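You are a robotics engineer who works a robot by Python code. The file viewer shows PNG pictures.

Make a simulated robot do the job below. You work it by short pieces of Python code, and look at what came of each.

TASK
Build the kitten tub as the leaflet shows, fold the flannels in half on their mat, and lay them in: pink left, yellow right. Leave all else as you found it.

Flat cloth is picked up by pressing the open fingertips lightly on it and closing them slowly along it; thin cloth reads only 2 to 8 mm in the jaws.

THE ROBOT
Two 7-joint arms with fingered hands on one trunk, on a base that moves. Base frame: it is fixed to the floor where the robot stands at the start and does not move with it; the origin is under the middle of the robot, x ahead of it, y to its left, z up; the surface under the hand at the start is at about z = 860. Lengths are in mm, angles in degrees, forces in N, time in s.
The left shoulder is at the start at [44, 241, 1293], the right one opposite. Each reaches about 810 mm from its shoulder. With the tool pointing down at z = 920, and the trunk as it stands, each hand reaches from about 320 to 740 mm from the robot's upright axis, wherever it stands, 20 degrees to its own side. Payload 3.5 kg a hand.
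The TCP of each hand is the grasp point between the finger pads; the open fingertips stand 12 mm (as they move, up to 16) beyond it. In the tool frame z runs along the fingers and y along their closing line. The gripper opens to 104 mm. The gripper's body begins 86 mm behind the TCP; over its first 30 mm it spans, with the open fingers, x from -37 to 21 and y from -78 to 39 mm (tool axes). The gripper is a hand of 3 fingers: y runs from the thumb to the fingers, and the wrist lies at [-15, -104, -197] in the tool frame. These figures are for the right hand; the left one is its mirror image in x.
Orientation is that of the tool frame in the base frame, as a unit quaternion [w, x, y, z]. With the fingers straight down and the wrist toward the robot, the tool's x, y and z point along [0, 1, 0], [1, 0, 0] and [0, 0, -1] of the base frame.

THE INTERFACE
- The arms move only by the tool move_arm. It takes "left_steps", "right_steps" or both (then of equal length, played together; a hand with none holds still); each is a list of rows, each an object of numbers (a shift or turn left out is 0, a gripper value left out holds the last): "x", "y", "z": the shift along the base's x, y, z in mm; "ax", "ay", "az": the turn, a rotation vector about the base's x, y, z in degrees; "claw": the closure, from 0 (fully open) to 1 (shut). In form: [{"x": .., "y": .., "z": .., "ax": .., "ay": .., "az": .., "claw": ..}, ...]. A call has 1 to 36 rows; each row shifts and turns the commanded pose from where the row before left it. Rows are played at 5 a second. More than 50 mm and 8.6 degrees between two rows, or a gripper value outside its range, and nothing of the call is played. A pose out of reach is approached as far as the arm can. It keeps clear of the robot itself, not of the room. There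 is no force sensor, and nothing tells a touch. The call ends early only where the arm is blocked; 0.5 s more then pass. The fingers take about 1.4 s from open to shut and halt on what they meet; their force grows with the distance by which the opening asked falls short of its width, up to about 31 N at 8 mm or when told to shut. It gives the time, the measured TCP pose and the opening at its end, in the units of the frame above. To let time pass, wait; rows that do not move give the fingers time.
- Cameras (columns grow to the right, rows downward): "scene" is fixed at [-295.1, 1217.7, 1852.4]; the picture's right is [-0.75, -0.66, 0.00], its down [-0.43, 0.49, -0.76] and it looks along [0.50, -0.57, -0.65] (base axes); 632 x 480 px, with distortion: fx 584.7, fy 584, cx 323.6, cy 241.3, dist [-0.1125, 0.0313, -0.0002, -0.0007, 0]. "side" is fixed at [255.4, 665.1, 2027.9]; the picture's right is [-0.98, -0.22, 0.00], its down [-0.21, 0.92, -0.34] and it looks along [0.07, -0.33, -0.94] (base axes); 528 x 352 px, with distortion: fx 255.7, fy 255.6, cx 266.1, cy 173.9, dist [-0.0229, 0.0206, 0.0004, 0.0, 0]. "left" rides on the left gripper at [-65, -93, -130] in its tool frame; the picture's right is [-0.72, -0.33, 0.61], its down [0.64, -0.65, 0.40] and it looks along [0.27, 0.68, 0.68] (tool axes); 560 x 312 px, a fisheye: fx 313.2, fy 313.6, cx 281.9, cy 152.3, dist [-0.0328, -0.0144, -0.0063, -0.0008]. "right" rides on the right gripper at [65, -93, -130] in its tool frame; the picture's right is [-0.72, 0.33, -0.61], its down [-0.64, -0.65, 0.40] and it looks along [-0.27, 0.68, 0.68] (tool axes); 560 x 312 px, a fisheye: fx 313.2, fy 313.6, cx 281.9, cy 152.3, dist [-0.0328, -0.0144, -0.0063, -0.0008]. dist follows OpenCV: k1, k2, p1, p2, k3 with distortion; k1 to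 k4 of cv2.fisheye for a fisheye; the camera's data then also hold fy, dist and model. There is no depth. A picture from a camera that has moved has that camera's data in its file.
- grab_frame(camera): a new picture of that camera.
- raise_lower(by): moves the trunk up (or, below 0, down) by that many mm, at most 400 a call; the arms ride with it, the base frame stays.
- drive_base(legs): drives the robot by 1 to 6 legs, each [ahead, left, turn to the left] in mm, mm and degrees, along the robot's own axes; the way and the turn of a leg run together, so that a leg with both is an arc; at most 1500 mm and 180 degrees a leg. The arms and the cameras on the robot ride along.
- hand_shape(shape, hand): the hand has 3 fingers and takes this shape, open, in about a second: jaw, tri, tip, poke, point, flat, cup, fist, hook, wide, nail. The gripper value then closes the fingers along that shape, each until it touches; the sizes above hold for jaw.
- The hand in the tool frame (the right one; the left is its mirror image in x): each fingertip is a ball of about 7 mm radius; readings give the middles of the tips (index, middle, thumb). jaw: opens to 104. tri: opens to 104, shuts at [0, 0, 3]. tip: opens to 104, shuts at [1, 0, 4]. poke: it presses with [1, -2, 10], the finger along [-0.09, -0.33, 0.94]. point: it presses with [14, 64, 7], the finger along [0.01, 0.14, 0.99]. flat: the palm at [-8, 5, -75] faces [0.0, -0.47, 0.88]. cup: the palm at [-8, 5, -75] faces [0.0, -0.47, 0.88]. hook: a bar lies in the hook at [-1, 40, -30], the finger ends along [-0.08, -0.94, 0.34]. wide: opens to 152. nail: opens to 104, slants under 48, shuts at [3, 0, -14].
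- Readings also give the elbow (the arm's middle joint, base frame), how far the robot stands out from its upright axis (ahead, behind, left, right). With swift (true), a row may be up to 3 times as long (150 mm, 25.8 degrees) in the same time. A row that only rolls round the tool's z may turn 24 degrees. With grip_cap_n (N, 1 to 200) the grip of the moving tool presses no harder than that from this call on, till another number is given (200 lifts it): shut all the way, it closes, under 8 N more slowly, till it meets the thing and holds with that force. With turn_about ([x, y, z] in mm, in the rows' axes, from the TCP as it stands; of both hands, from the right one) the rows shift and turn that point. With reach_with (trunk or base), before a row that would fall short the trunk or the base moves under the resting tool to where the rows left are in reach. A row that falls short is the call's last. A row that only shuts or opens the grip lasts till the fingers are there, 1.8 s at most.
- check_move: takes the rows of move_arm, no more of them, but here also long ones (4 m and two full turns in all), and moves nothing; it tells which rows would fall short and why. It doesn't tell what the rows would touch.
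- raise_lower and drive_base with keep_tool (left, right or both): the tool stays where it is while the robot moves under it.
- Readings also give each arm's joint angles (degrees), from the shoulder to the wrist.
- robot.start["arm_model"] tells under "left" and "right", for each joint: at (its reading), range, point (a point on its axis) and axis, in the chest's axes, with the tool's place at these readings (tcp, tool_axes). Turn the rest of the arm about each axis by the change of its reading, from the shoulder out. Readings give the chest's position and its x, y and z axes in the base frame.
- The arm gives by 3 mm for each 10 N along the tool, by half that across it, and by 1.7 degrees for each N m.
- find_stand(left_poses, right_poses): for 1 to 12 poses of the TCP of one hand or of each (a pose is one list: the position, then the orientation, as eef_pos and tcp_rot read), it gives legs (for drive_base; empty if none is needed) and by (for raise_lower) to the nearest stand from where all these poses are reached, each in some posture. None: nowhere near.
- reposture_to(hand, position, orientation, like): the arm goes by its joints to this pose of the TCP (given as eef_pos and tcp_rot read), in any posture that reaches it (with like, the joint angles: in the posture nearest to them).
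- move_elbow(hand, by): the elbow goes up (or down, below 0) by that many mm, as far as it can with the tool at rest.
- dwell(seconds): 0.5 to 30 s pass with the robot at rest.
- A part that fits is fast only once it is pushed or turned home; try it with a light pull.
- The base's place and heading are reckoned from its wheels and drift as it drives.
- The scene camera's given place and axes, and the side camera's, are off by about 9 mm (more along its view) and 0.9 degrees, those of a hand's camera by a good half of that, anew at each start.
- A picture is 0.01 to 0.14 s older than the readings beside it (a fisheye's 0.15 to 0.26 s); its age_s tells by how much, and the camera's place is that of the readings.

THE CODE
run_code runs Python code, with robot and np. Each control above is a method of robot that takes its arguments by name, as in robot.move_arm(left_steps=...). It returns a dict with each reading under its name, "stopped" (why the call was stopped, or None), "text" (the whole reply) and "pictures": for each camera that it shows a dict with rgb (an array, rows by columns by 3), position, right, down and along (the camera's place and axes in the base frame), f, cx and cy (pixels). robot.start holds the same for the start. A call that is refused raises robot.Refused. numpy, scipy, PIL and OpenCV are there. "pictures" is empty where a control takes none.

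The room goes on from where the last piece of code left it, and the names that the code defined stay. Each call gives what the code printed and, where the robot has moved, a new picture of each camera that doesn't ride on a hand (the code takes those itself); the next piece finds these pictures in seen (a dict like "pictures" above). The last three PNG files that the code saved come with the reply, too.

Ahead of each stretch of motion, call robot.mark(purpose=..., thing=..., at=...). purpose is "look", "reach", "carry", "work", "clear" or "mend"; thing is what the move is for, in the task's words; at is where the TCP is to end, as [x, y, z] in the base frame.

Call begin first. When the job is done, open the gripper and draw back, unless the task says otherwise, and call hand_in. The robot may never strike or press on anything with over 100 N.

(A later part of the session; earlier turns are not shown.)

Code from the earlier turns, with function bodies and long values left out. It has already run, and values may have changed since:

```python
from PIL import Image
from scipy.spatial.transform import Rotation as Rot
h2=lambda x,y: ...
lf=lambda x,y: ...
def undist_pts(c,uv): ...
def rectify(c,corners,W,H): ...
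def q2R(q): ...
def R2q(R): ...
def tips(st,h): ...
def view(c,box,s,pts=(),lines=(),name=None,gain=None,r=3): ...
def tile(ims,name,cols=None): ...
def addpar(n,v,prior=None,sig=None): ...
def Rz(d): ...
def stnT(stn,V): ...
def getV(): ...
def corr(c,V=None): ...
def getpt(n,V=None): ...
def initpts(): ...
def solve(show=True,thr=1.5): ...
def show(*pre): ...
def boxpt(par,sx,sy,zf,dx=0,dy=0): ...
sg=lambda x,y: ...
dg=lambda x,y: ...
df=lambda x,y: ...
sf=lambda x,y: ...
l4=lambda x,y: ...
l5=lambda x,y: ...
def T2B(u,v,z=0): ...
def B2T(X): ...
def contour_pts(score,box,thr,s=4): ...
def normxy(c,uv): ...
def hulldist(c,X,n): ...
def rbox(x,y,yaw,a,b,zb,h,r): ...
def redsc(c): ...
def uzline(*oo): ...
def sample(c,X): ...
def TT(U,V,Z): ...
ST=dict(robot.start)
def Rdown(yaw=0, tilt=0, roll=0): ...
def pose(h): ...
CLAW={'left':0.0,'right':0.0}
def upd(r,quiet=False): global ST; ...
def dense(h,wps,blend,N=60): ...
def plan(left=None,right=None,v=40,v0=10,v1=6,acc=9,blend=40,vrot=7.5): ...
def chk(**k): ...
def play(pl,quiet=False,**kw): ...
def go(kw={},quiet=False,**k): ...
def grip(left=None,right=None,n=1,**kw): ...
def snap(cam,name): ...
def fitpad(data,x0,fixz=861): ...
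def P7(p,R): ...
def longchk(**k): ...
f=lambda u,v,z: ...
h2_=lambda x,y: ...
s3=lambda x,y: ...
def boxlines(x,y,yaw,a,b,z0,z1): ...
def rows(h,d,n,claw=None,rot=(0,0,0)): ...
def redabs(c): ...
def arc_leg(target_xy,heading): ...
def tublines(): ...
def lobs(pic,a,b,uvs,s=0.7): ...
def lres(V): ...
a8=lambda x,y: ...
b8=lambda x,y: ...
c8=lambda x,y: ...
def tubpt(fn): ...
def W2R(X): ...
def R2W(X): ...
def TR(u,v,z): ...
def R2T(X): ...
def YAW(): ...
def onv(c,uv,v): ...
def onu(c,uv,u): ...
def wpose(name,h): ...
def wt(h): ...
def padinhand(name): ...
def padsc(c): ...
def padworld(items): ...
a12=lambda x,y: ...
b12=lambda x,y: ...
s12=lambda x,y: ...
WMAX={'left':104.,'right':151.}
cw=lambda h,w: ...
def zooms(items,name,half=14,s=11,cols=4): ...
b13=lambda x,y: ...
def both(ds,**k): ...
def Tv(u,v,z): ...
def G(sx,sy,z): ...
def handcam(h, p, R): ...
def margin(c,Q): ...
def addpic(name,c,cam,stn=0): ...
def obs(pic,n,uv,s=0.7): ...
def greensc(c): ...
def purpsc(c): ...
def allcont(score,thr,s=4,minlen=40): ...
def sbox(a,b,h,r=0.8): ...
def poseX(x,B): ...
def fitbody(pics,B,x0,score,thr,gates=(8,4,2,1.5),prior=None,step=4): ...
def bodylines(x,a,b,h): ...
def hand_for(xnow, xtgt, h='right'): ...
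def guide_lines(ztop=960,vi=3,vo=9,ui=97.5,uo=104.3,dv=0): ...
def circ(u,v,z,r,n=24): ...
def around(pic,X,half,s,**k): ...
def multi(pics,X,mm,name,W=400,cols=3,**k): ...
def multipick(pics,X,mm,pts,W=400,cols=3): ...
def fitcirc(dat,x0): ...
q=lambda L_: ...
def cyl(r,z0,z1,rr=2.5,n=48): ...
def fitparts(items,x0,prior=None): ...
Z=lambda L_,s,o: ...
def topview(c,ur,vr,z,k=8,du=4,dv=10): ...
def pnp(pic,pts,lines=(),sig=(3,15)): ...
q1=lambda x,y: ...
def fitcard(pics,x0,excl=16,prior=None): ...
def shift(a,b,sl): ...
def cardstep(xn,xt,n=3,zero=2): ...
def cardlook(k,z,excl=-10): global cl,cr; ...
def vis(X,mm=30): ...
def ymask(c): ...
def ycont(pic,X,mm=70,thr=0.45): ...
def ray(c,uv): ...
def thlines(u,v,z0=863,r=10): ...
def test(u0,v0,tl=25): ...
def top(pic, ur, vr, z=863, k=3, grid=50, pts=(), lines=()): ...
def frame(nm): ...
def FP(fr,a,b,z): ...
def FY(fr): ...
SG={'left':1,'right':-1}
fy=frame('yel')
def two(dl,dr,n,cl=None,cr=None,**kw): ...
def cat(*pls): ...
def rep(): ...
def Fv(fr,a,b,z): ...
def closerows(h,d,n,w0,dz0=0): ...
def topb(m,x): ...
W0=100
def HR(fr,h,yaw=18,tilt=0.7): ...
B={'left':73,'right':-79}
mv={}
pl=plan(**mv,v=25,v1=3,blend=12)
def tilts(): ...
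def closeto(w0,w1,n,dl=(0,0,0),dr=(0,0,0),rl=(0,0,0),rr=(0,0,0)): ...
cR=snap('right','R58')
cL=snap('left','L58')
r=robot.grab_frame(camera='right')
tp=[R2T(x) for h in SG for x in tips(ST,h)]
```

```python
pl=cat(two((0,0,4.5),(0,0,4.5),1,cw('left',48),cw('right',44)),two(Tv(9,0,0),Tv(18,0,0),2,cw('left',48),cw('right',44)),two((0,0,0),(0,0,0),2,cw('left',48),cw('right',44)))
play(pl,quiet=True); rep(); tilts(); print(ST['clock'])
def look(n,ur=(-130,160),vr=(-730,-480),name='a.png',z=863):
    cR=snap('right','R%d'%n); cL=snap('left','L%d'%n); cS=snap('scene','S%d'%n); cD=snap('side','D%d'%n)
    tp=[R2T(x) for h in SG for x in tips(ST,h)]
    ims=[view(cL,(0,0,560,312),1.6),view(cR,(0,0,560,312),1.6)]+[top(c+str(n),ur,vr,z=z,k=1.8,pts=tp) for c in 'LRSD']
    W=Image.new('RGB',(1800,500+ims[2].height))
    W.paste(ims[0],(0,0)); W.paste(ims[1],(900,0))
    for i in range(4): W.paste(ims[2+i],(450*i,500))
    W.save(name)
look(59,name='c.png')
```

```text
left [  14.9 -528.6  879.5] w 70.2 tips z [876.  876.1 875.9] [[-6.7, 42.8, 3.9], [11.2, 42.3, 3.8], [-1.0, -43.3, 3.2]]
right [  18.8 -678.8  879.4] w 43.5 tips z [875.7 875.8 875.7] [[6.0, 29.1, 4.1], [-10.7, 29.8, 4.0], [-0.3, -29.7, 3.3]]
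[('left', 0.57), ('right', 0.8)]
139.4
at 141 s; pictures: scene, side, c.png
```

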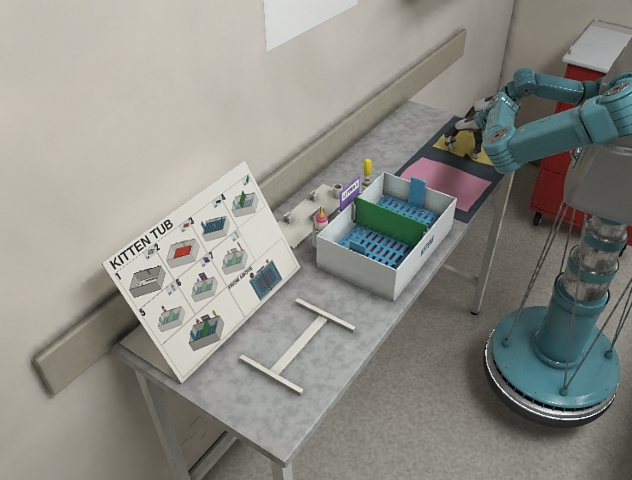

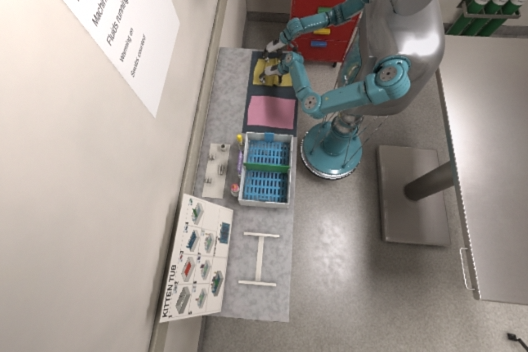

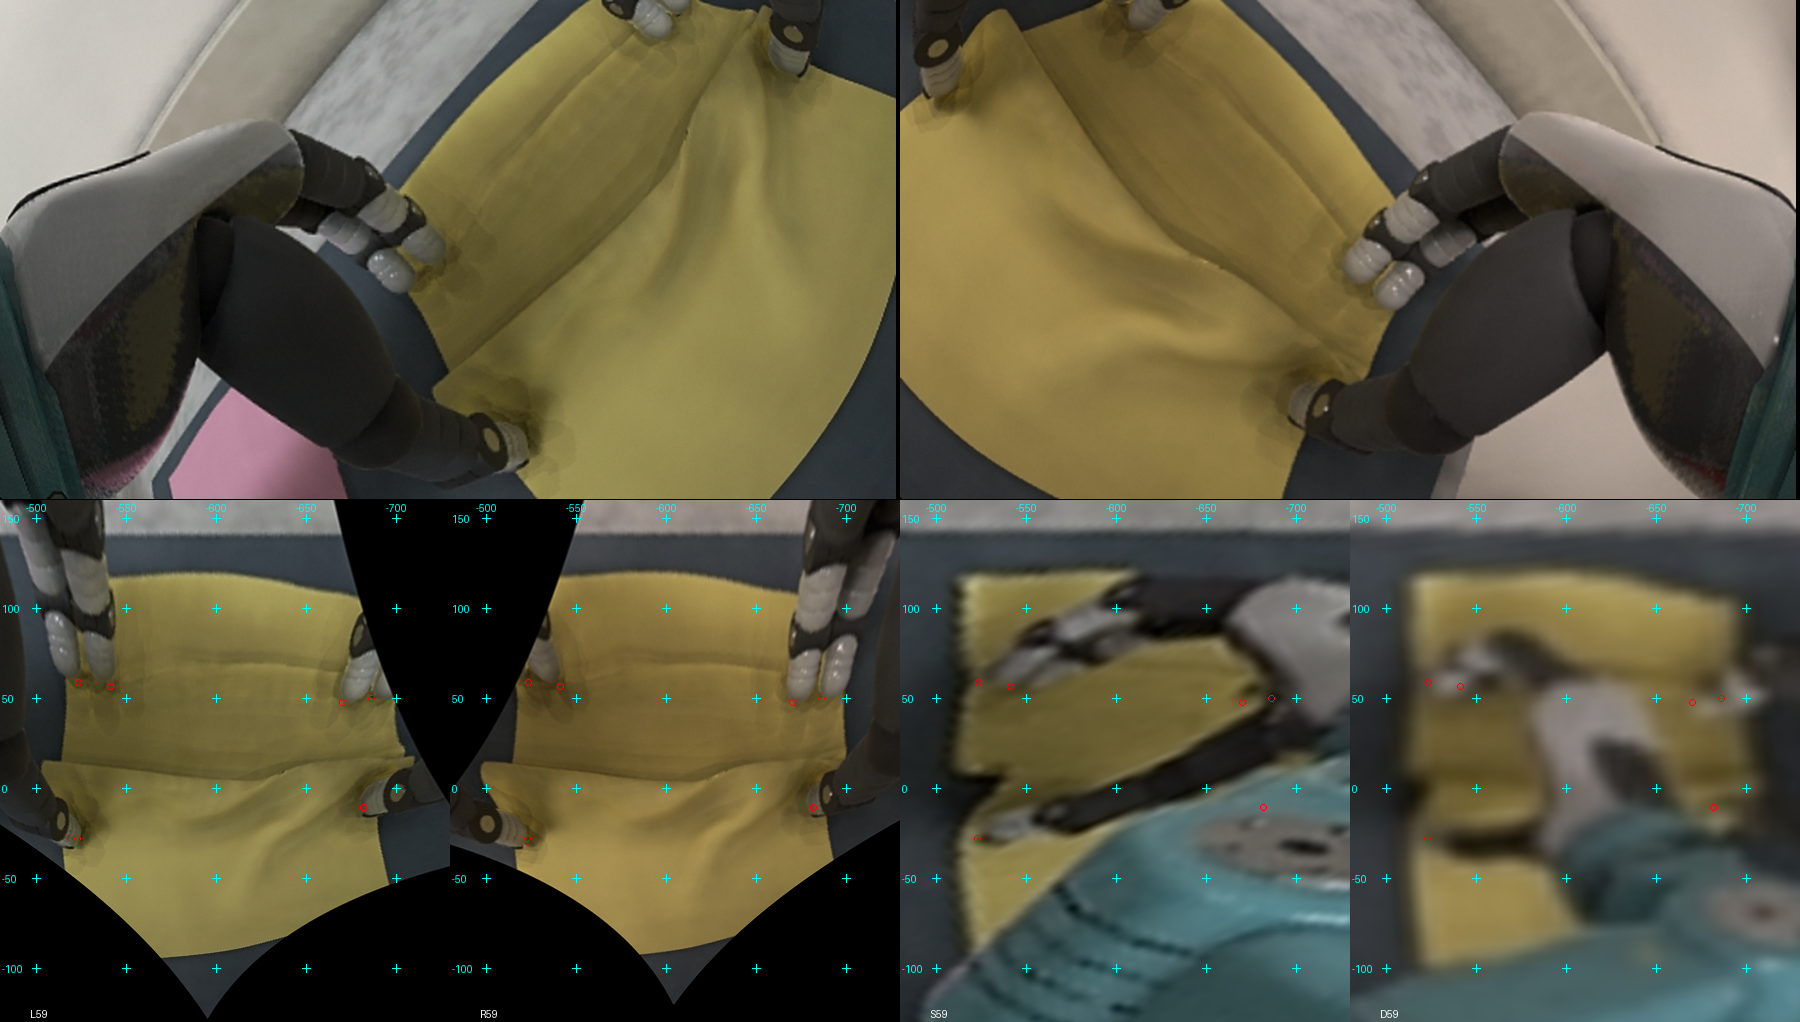

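```python
r=robot.grab_frame(camera='left'); print(r['text'][:1500]); upd(r,True); rep(); print(ST['clock'],CLAW)
look(60,name='d.png')
```

```text
taken
left [  14.9 -528.6  879.5] w 70.2 tips z [876.  876.1 875.9] [[-6.7, 42.8, 3.9], [11.2, 42.3, 3.8], [-1.0, -43.3, 3.2]]
right [  18.8 -678.8  879.4] w 43.5 tips z [875.7 875.8 875.7] [[6.0, 29.1, 4.1], [-10.7, 29.8, 4.0], [-0.3, -29.7, 3.3]]
139.4 {'left': 0.5384615384615384, 'right': 0.7086092715231789}
at 144 s; pictures: d.png
```

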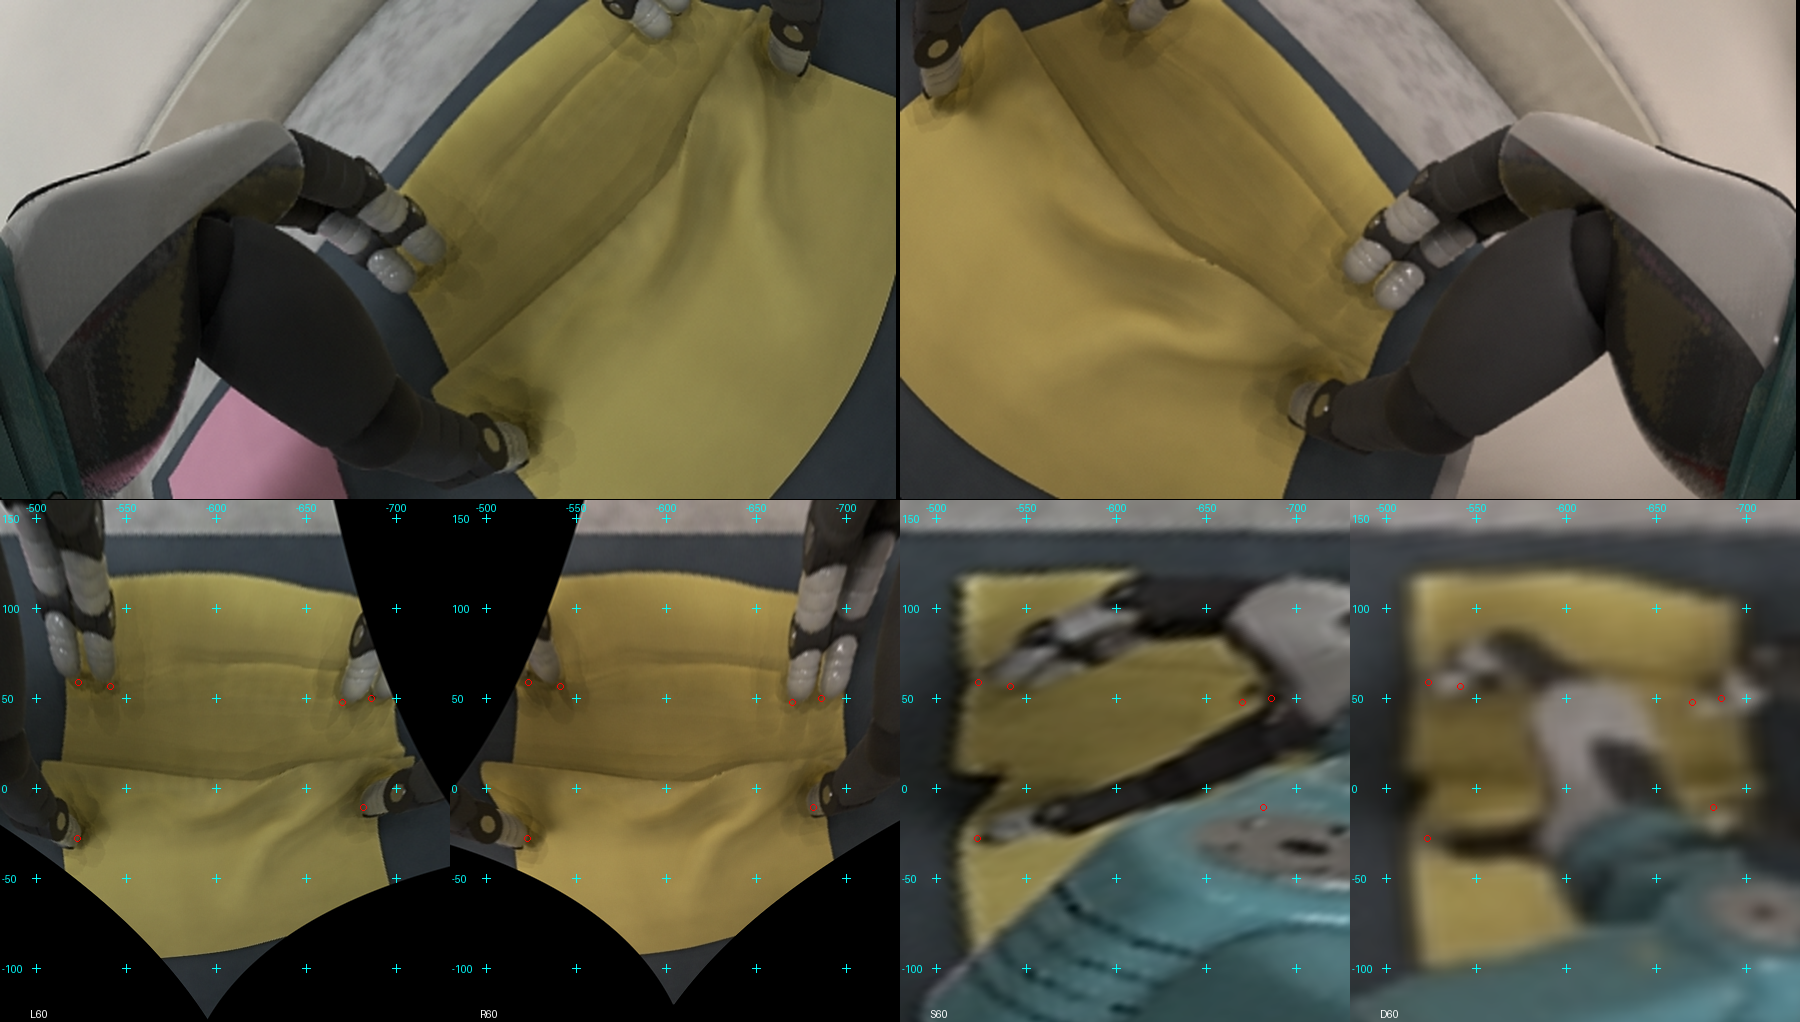

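```python
pl=closeto(70,18,6,Tv(0,-1,0),Tv(5,2,0))
pl['right_steps']=closeto(44,18,6,dr=Tv(5,2,0))['right_steps']
pl['left_steps'][0]['z']-=2.8; pl['right_steps'][0]['z']-=2.8
play(pl,quiet=True); rep(); tilts(); print(ST['clock'])
look(61,name='a.png')
```

```text
left [  14.6 -529.5  877.3] w 17.2 tips z [873.5 873.5 874.4] [[-6.2, 15.8, 3.9], [10.1, 16.1, 4.0], [-0.3, -15.6, 2.7]]
right [  23.2 -676.2  874.9] w 12.7 tips z [871.8 871.9 873.6] [[6.4, 10.7, 3.3], [-10.0, 13.5, 3.2], [-0.4, -10.1, 1.1]]
[('left', 0.57), ('right', 0.89)]
149.7
at 150 s; pictures: scene, side, a.png
```

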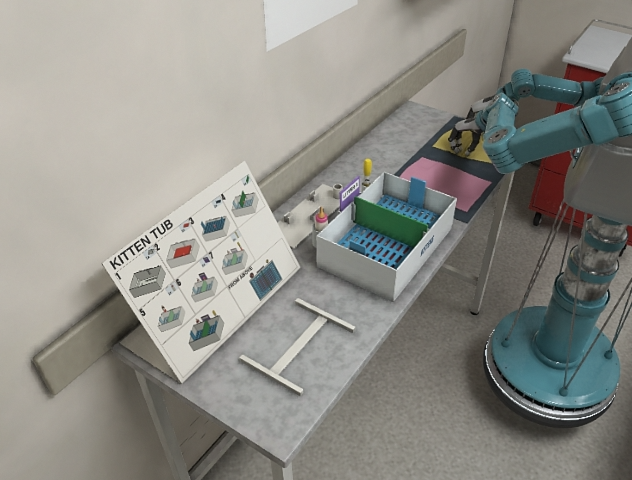

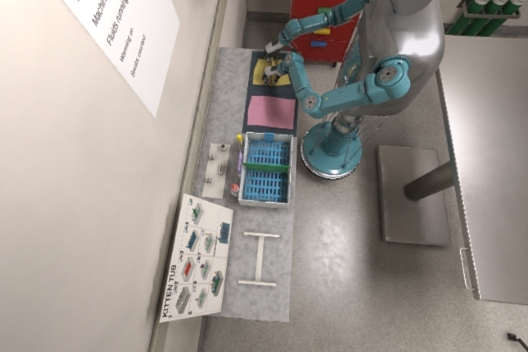

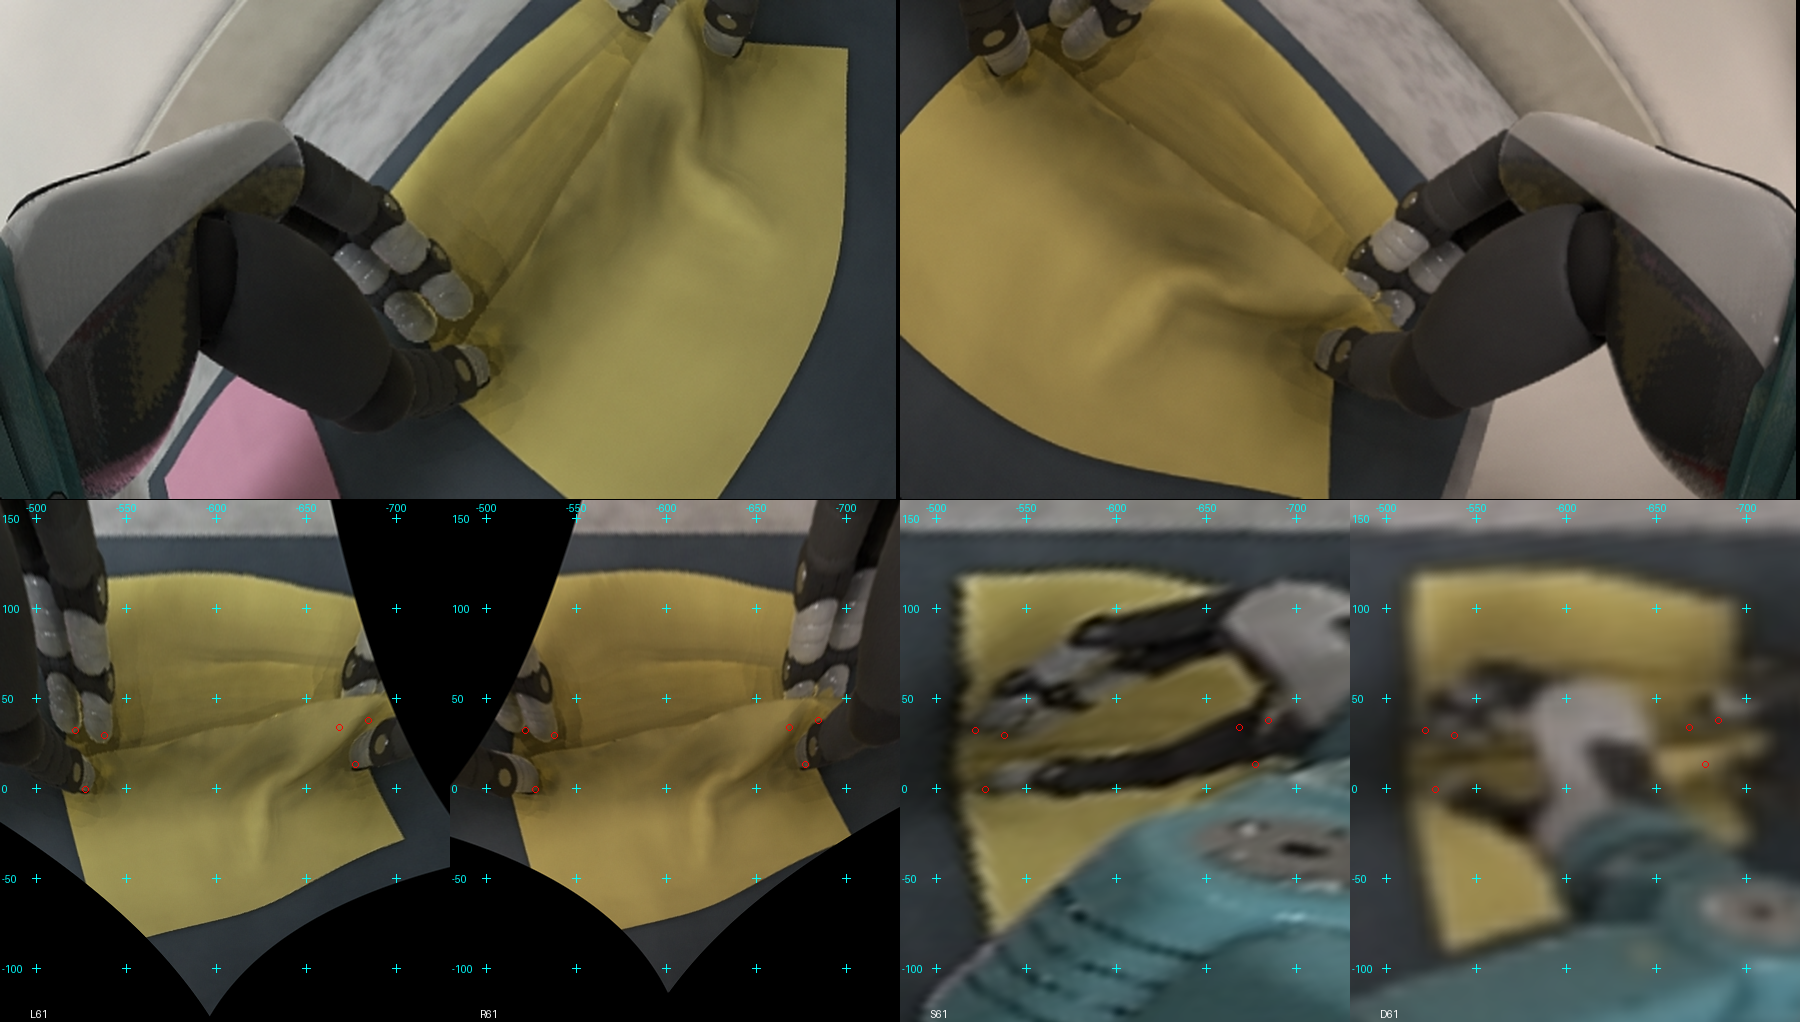

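```python
robot.mark(purpose="mend",thing="yellow flannel",at=TR(-18,-675,875).tolist())
ax=pose('right')[1][:,0]   # tool x: turning about it changes the tilt
Rn=Rdown(FY(fy)+7,3.0); rv=np.degrees(Rot.from_matrix(Rn@Rdown(FY(fy)+7,1.0).T).as_rotvec()); print(rv)
st=rows('right',Tv(0,0,5),1,cw('right',30))+[dict(zip('xyz',Tv(17/4,-0.2,0).tolist()),ax=rv[0]/4,ay=rv[1]/4,az=rv[2]/4,claw=cw('right',w)) for w in(50,70,85,95)]+rows('right',(0,0,0),1,cw('right',95))
play(dict(right_steps=st),quiet=True); rep(); tilts()
look(62,name='b.png')
```

```text
[ 0.5 -1.9  0. ]
left [  14.6 -529.5  877.3] w 16.9 tips z [873.6 873.5 873.5] [[-5.9, 16.2, 3.9], [10.1, 16.1, 4.0], [0.8, -17.0, 3.6]]
right [  39.2 -676.7  880.6] w 94.2 tips z [878.8 878.9 875.4] [[6.2, 54.3, 4.5], [-11.1, 51.9, 4.2], [0.0, -54.7, 2.5]]
[('left', 0.57), ('right', 2.82)]
at 151 s; pictures: scene, side, b.png
```

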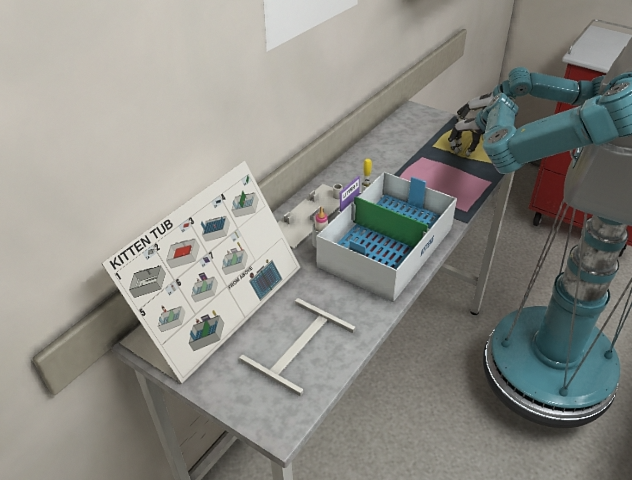

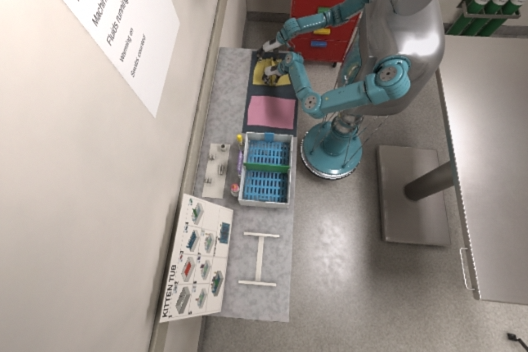

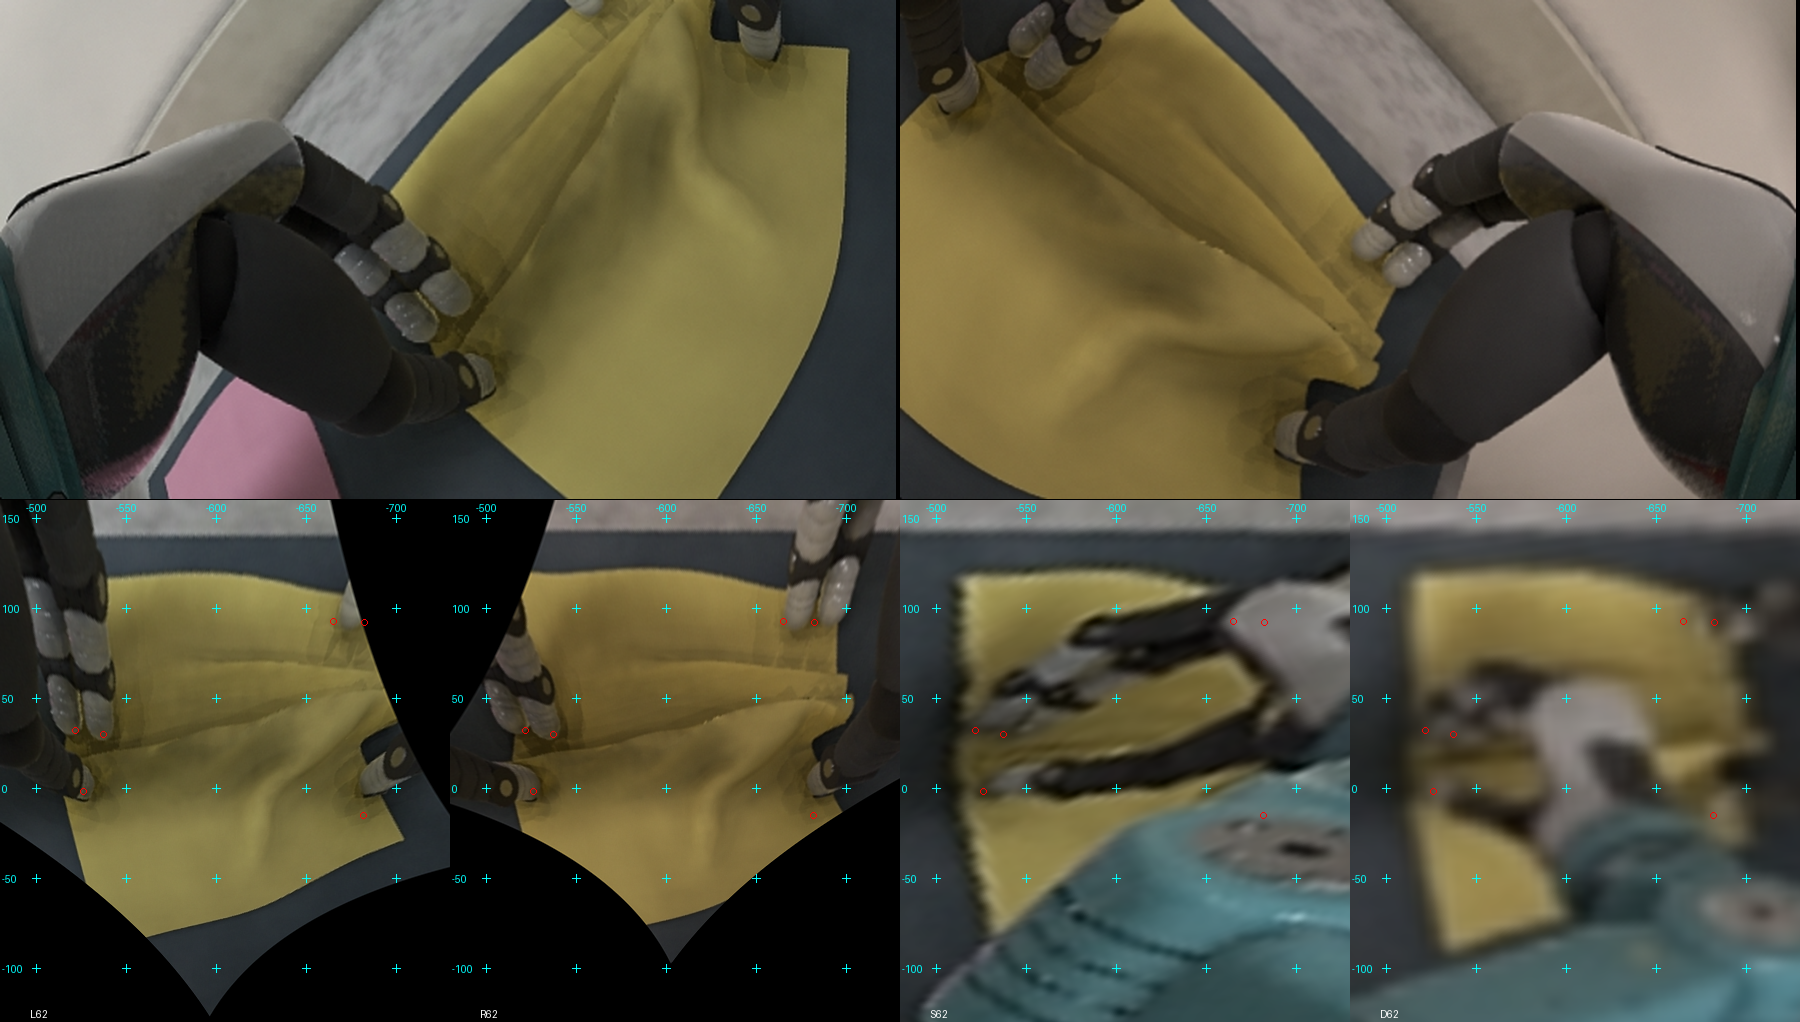

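```python
play(dict(right_steps=rows('right',(0,0,-4.2),2)+rows('right',Tv(-56,1,0),7)+rows('right',(0,0,0),1)),quiet=True); rep(); tilts()
look(63,name='c.png')
```

```text
left [  14.5 -529.5  877.4] w 16.9 tips z [873.7 873.6 873.6] [[-5.9, 16.2, 3.9], [10.1, 16.1, 4.0], [0.8, -17.0, 3.6]]
right [ -16.6 -676.4  875.6] w 91.5 tips z [873.6 874.2 871.1] [[6.6, 52.7, 4.5], [-10.5, 55.4, 4.0], [-0.1, -55.7, 1.9]]
[('left', 0.57), ('right', 2.72)]
at 154 s; pictures: scene, side, c.png
```

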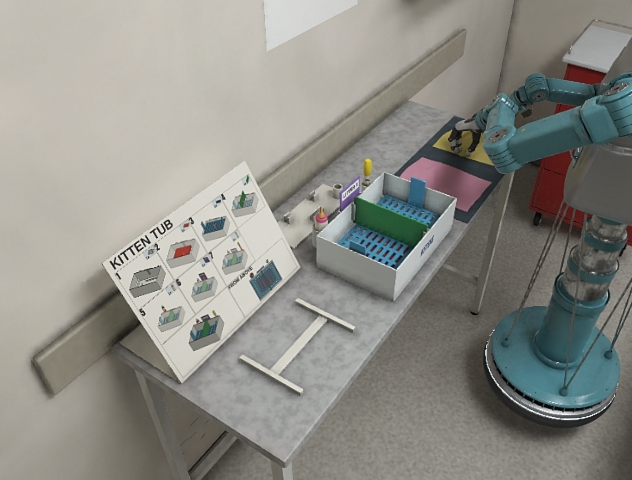

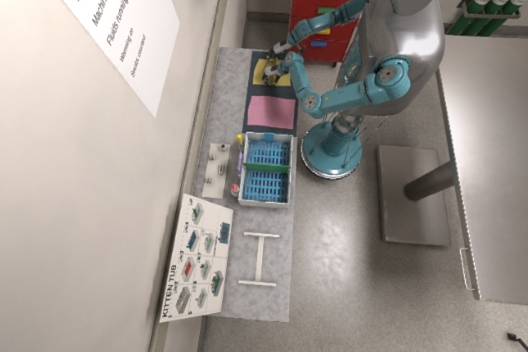

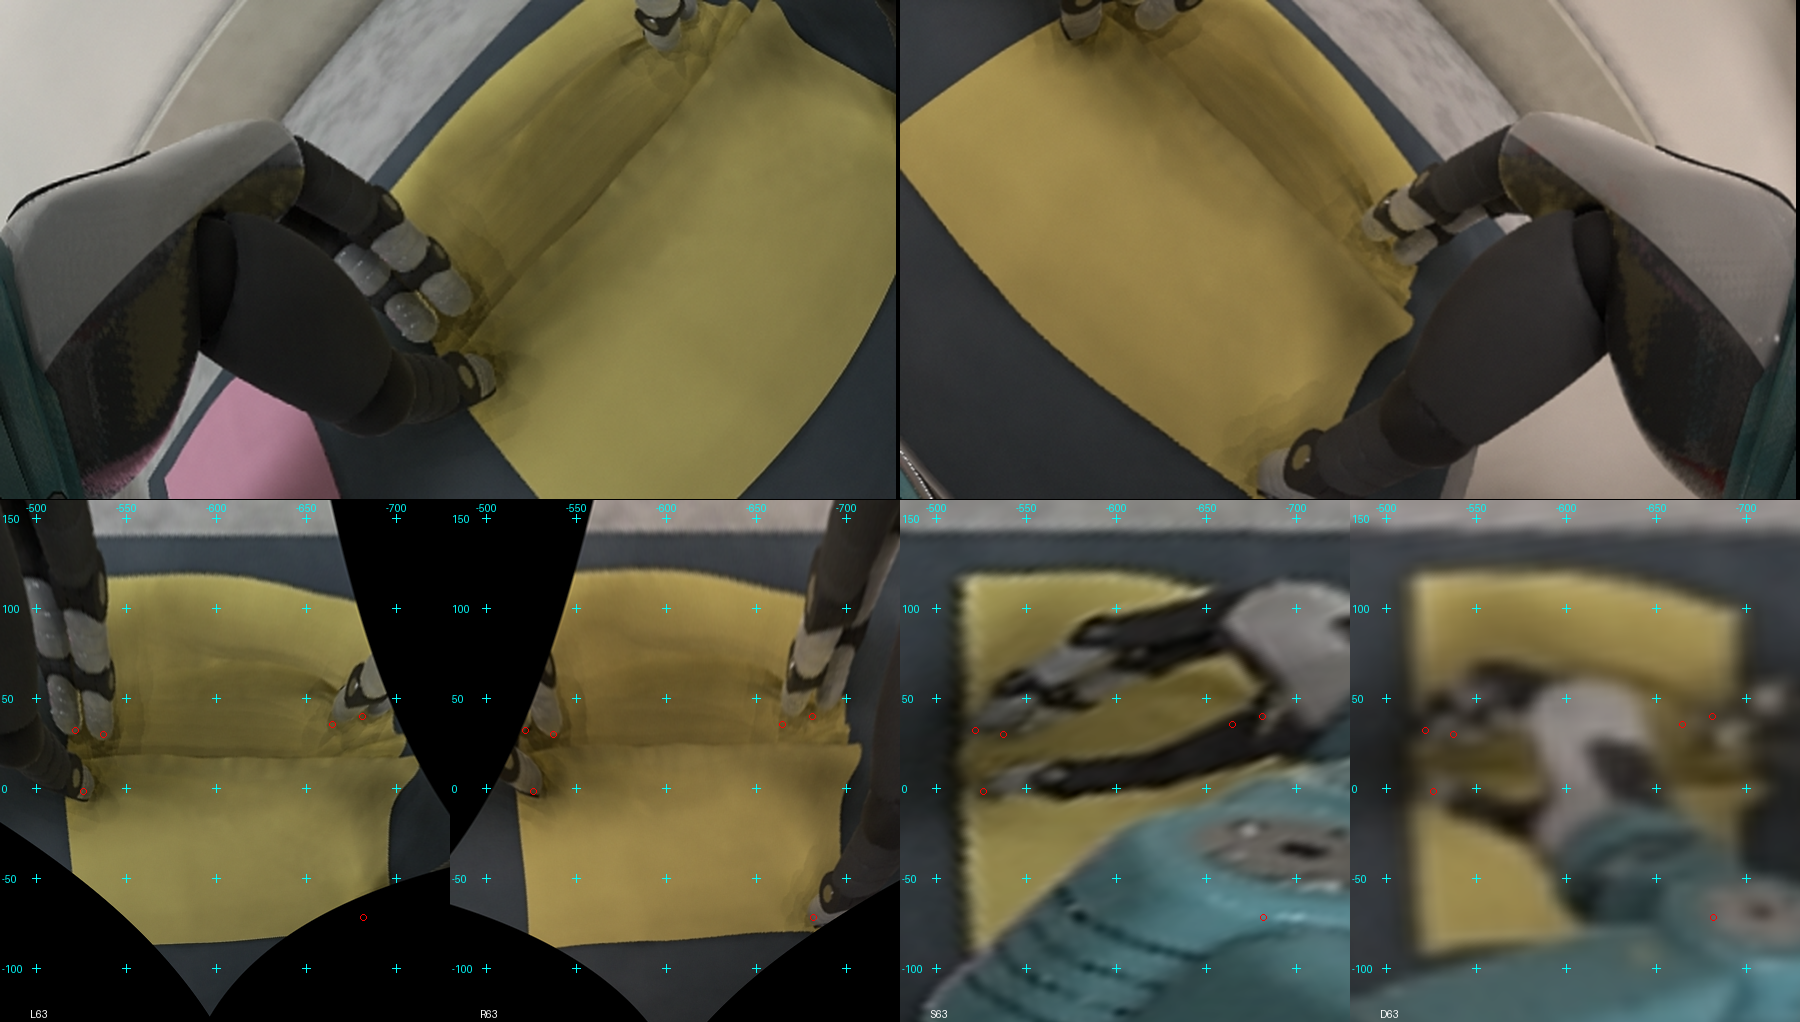

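```python
robot.mark(purpose="work",thing="yellow flannel",at=TR(13,-677,877).tolist())
st=closeto(95,18,7,dr=Tv(29.6,-1,0))['right_steps']
st=[dict(z=2.6,ax=-rv[0],ay=-rv[1],az=-rv[2],claw=cw('right',95))]+st
st[-1]['z']-=0.5; st[-2]['z']-=0.5
pl=dict(right_steps=st,left_steps=rows('left',(0,0,0),len(st)))
play(cat(pl,closeto(18,0,3,dl=(0,0,-0.8)),two((0,0,0),(0,0,0),1,1.0,1.0)),quiet=True); rep(); tilts()
look(64,name='d.png')
```

```text
left [  13.3 -530.5  878.3] w 0.0 tips z [875.2 873.1 874.3] [[-5.7, 1.8, 3.1], [10.5, 2.6, 5.2], [1.2, -4.8, 4.0]]
right [  13.3 -676.5  876.2] w 3.5 tips z [873.1 872.9 874.8] [[6.6, 7.9, 3.2], [-11.8, 6.3, 3.4], [0.0, -8.5, 1.3]]
[('left', 0.57), ('right', 0.96)]
at 157 s; pictures: scene, side, d.png
```

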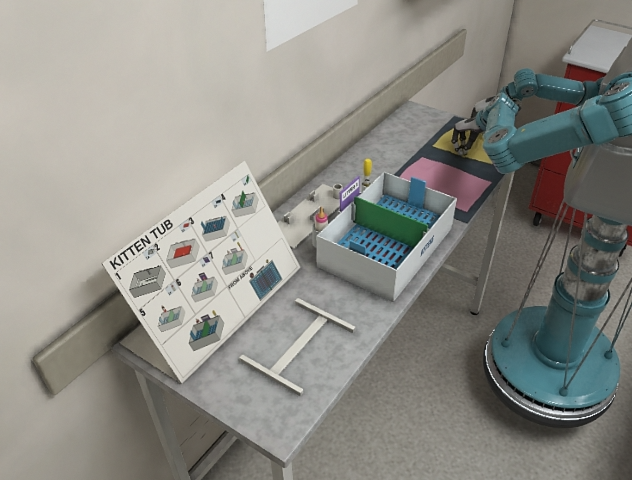

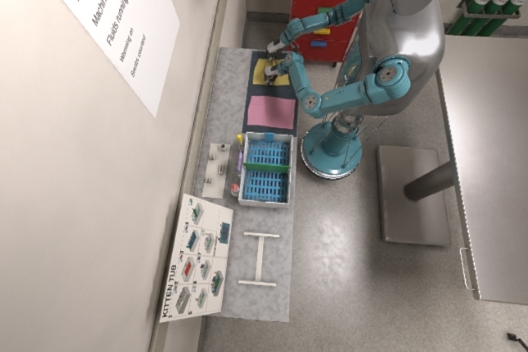

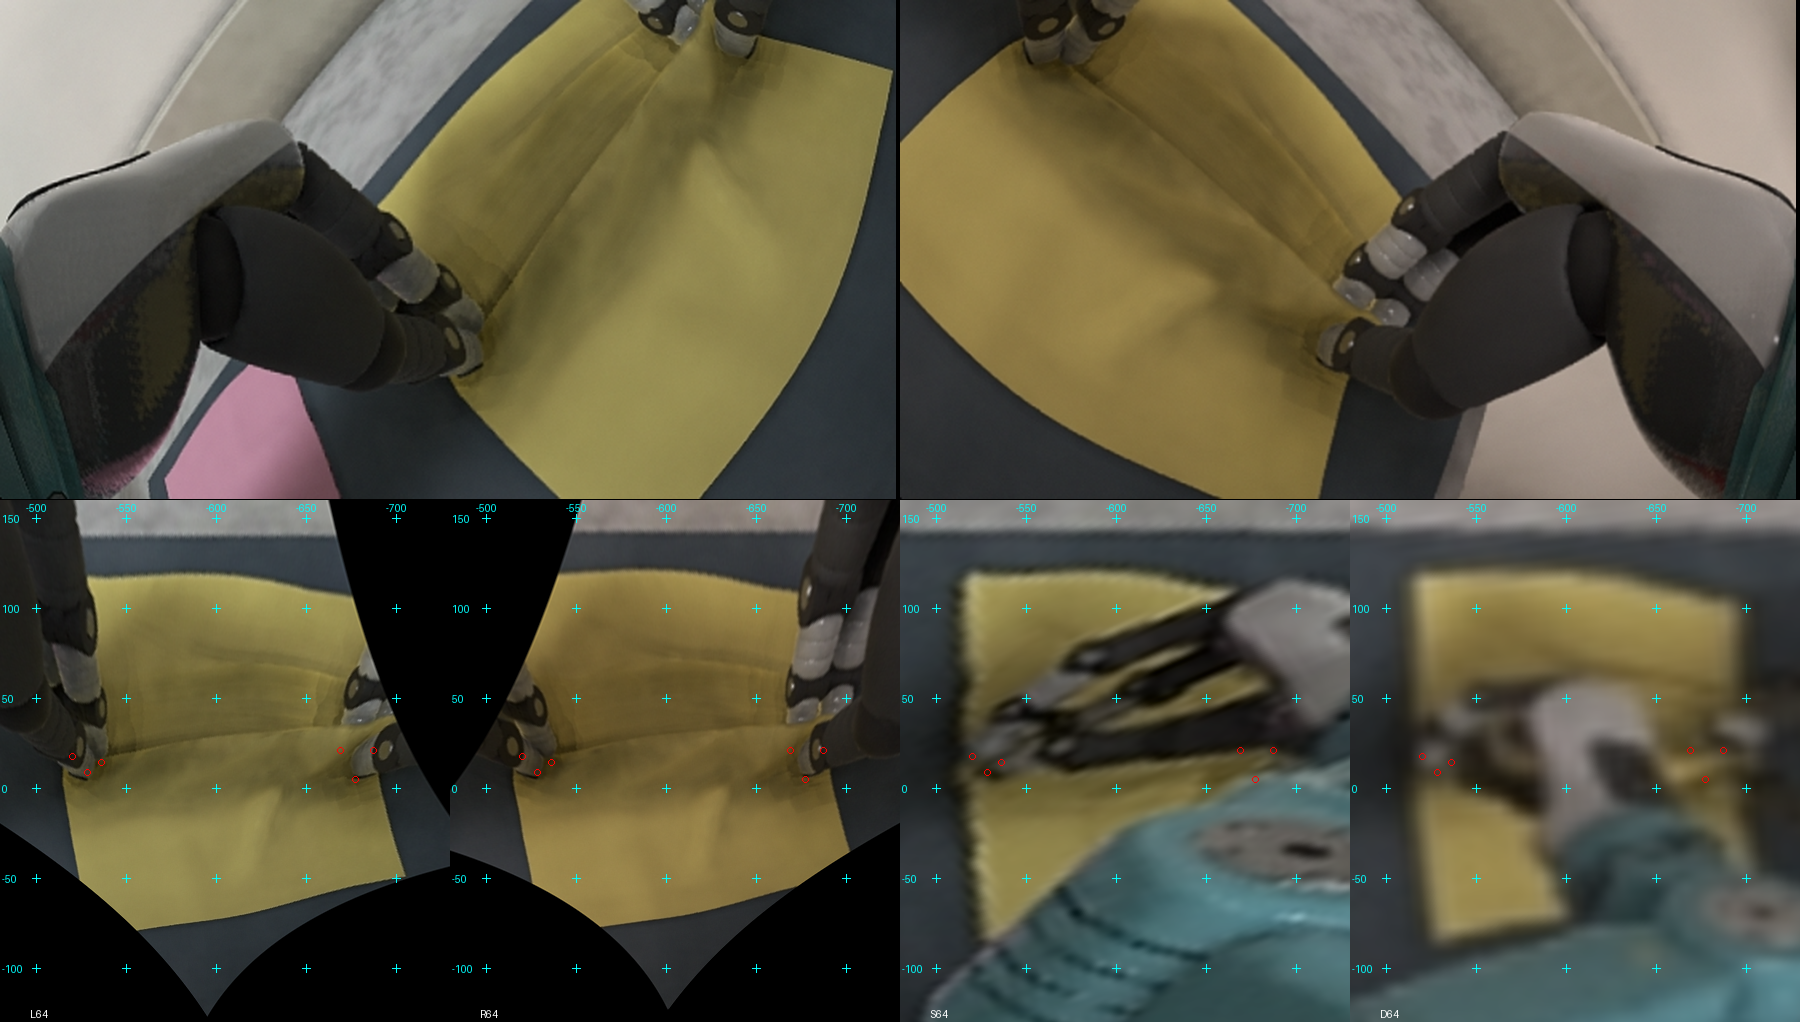

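```python
robot.mark(purpose="mend",thing="yellow flannel",at=TR(5,-677,876).tolist())
def dtilt(h,d):
    return -d*pose(h)[1][:,0]   # rotation vector that raises the finger side by d degrees
def seq(h,parts):
    # parts: (n, shift, opening at the end, tilt change)
    out=[]; w=WMAX[h]*(1-CLAW[h])
    for n,d,w1,dt in parts:
        r=dtilt(h,dt)
        for i in range(n): out.append(dict(x=d[0]/n,y=d[1]/n,z=d[2]/n,ax=r[0]/n,ay=r[1]/n,az=r[2]/n,claw=float(cw(h,w+(w1-w)*(i+1)/n))))
        w=w1
    return out
print(dtilt('right',2),rv)
R_=seq('right',[(5,Tv(36,0,0.2),85,2.0),(6,Tv(-46,0,0),85,0),(1,(0,0,0),85,0)])
L_=seq('left',[(2,Tv(3,0,3),14,0.8),(3,Tv(10,1,0),36,1.6),(7,(0,0,0),36,0)])
play(dict(left_steps=L_,right_steps=R_),quiet=True); rep(); tilts()
look(65,name='a.png')
```

```text
[ 0.5 -1.9  0. ] [ 0.5 -1.9  0. ]
left [  27.1 -529.4  879.1] w 36.6 tips z [876.1 876.3 875. ] [[-6.5, 25.6, 4.4], [10.9, 24.9, 4.1], [-0.2, -26.1, 2.7]]
right [   3.6 -678.2  878.4] w 83.7 tips z [877.3 877.5 873. ] [[5.6, 49.1, 3.6], [-11.7, 48.5, 3.3], [0.7, -51.0, 2.9]]
[('left', 3.0), ('right', 2.86)]
at 160 s; pictures: scene, side, a.png
```

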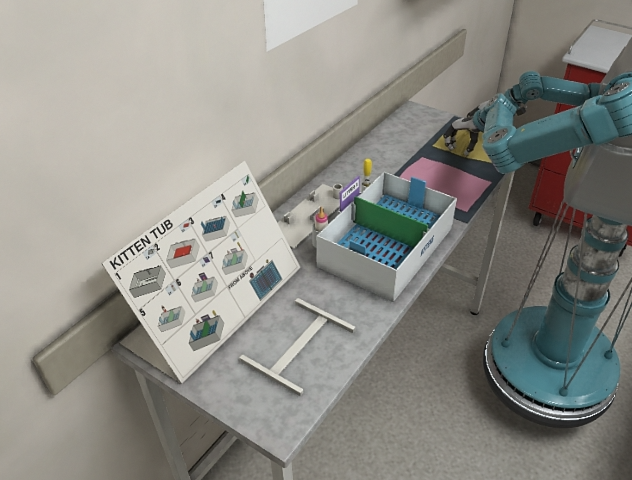

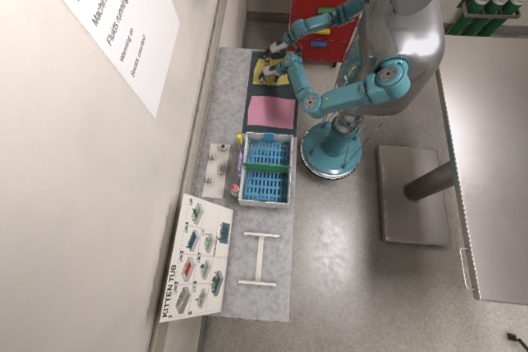

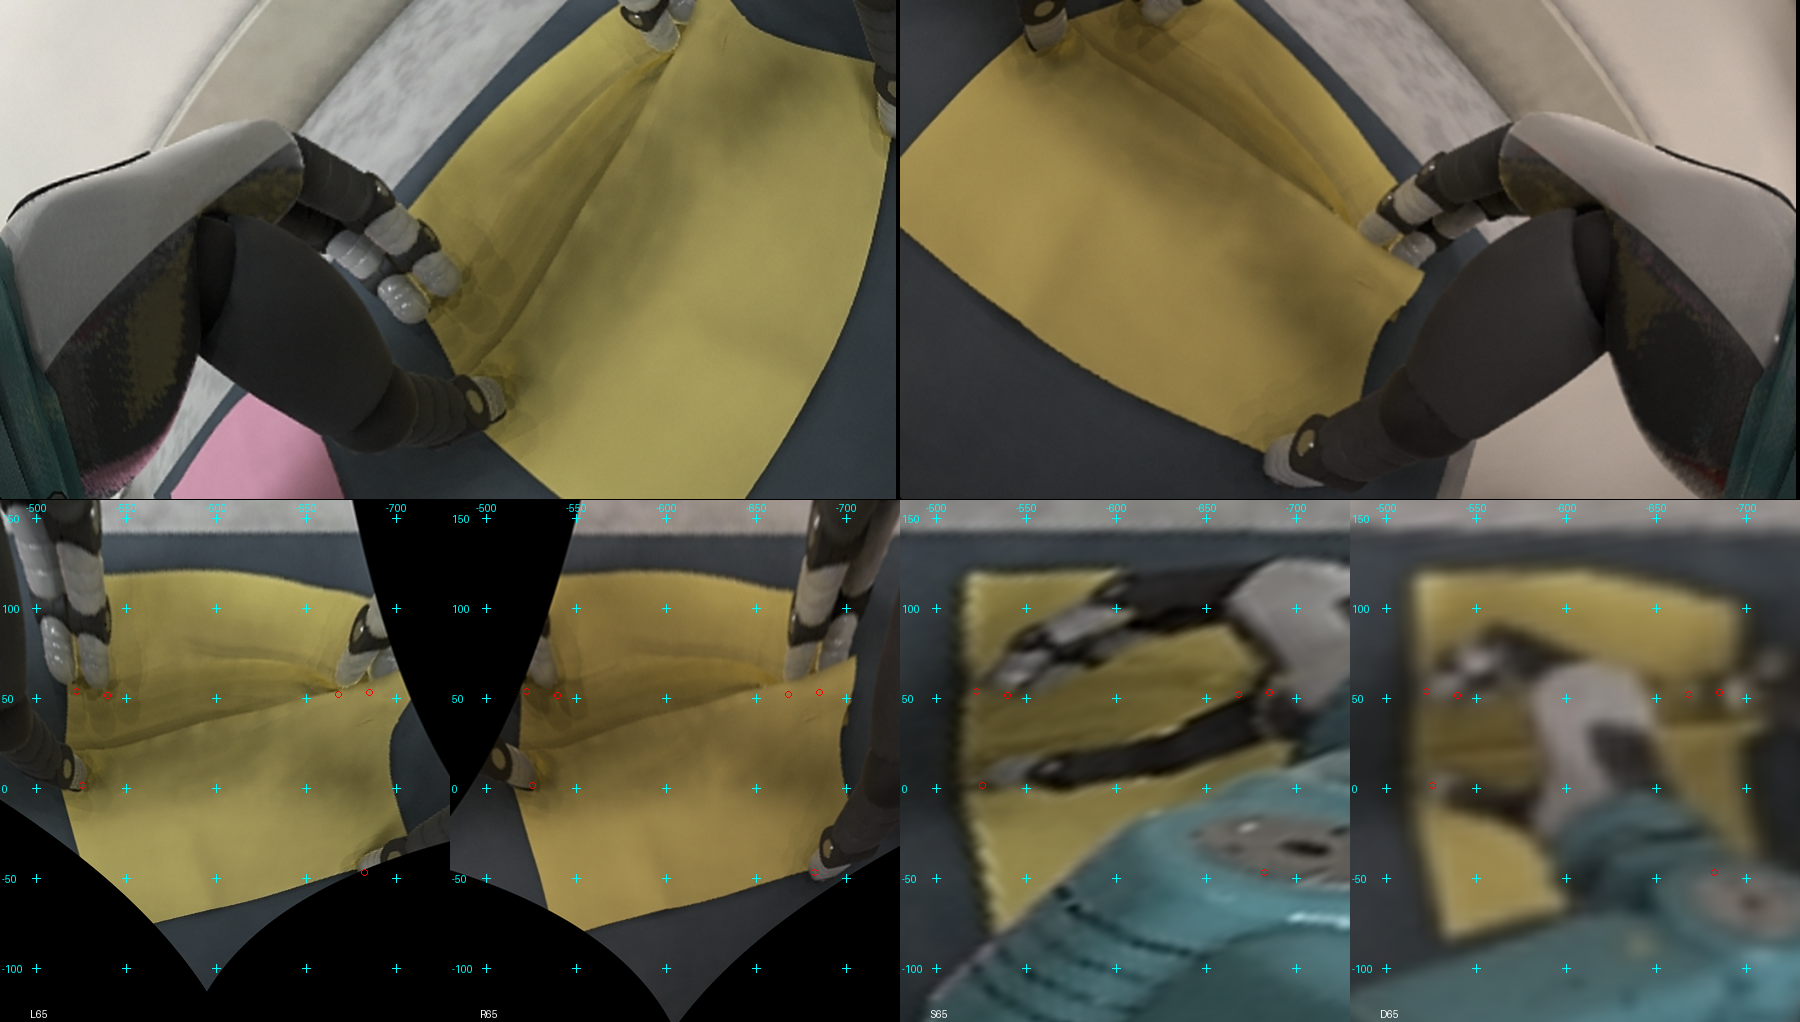

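```python
tile([view(corr('L65'),(230,150,360,290),6,gain=(20,190)),view(corr('R65'),(230,120,360,290),5,gain=(20,190)),view(corr('R65'),(50,0,220,90),5,gain=(20,190)),view(corr('L65'),(370,0,560,100),4.7,gain=(20,190)),view(corr('S65'),(425,115,490,170),13,gain=(20,190))],'b.png',2)
```

```text
at 160 s; pictures: none, as the robot has not moved
```

View b.png

```text
The path b.png is not an absolute path, it should start with `/`. Maybe you meant /b.png?
```

```python
import os,time; print(os.getcwd()); Image.open('b.png').save('e.png')
```

```text
/workdir/runs/start0
at 160 s; pictures: none, as the robot has not moved
```

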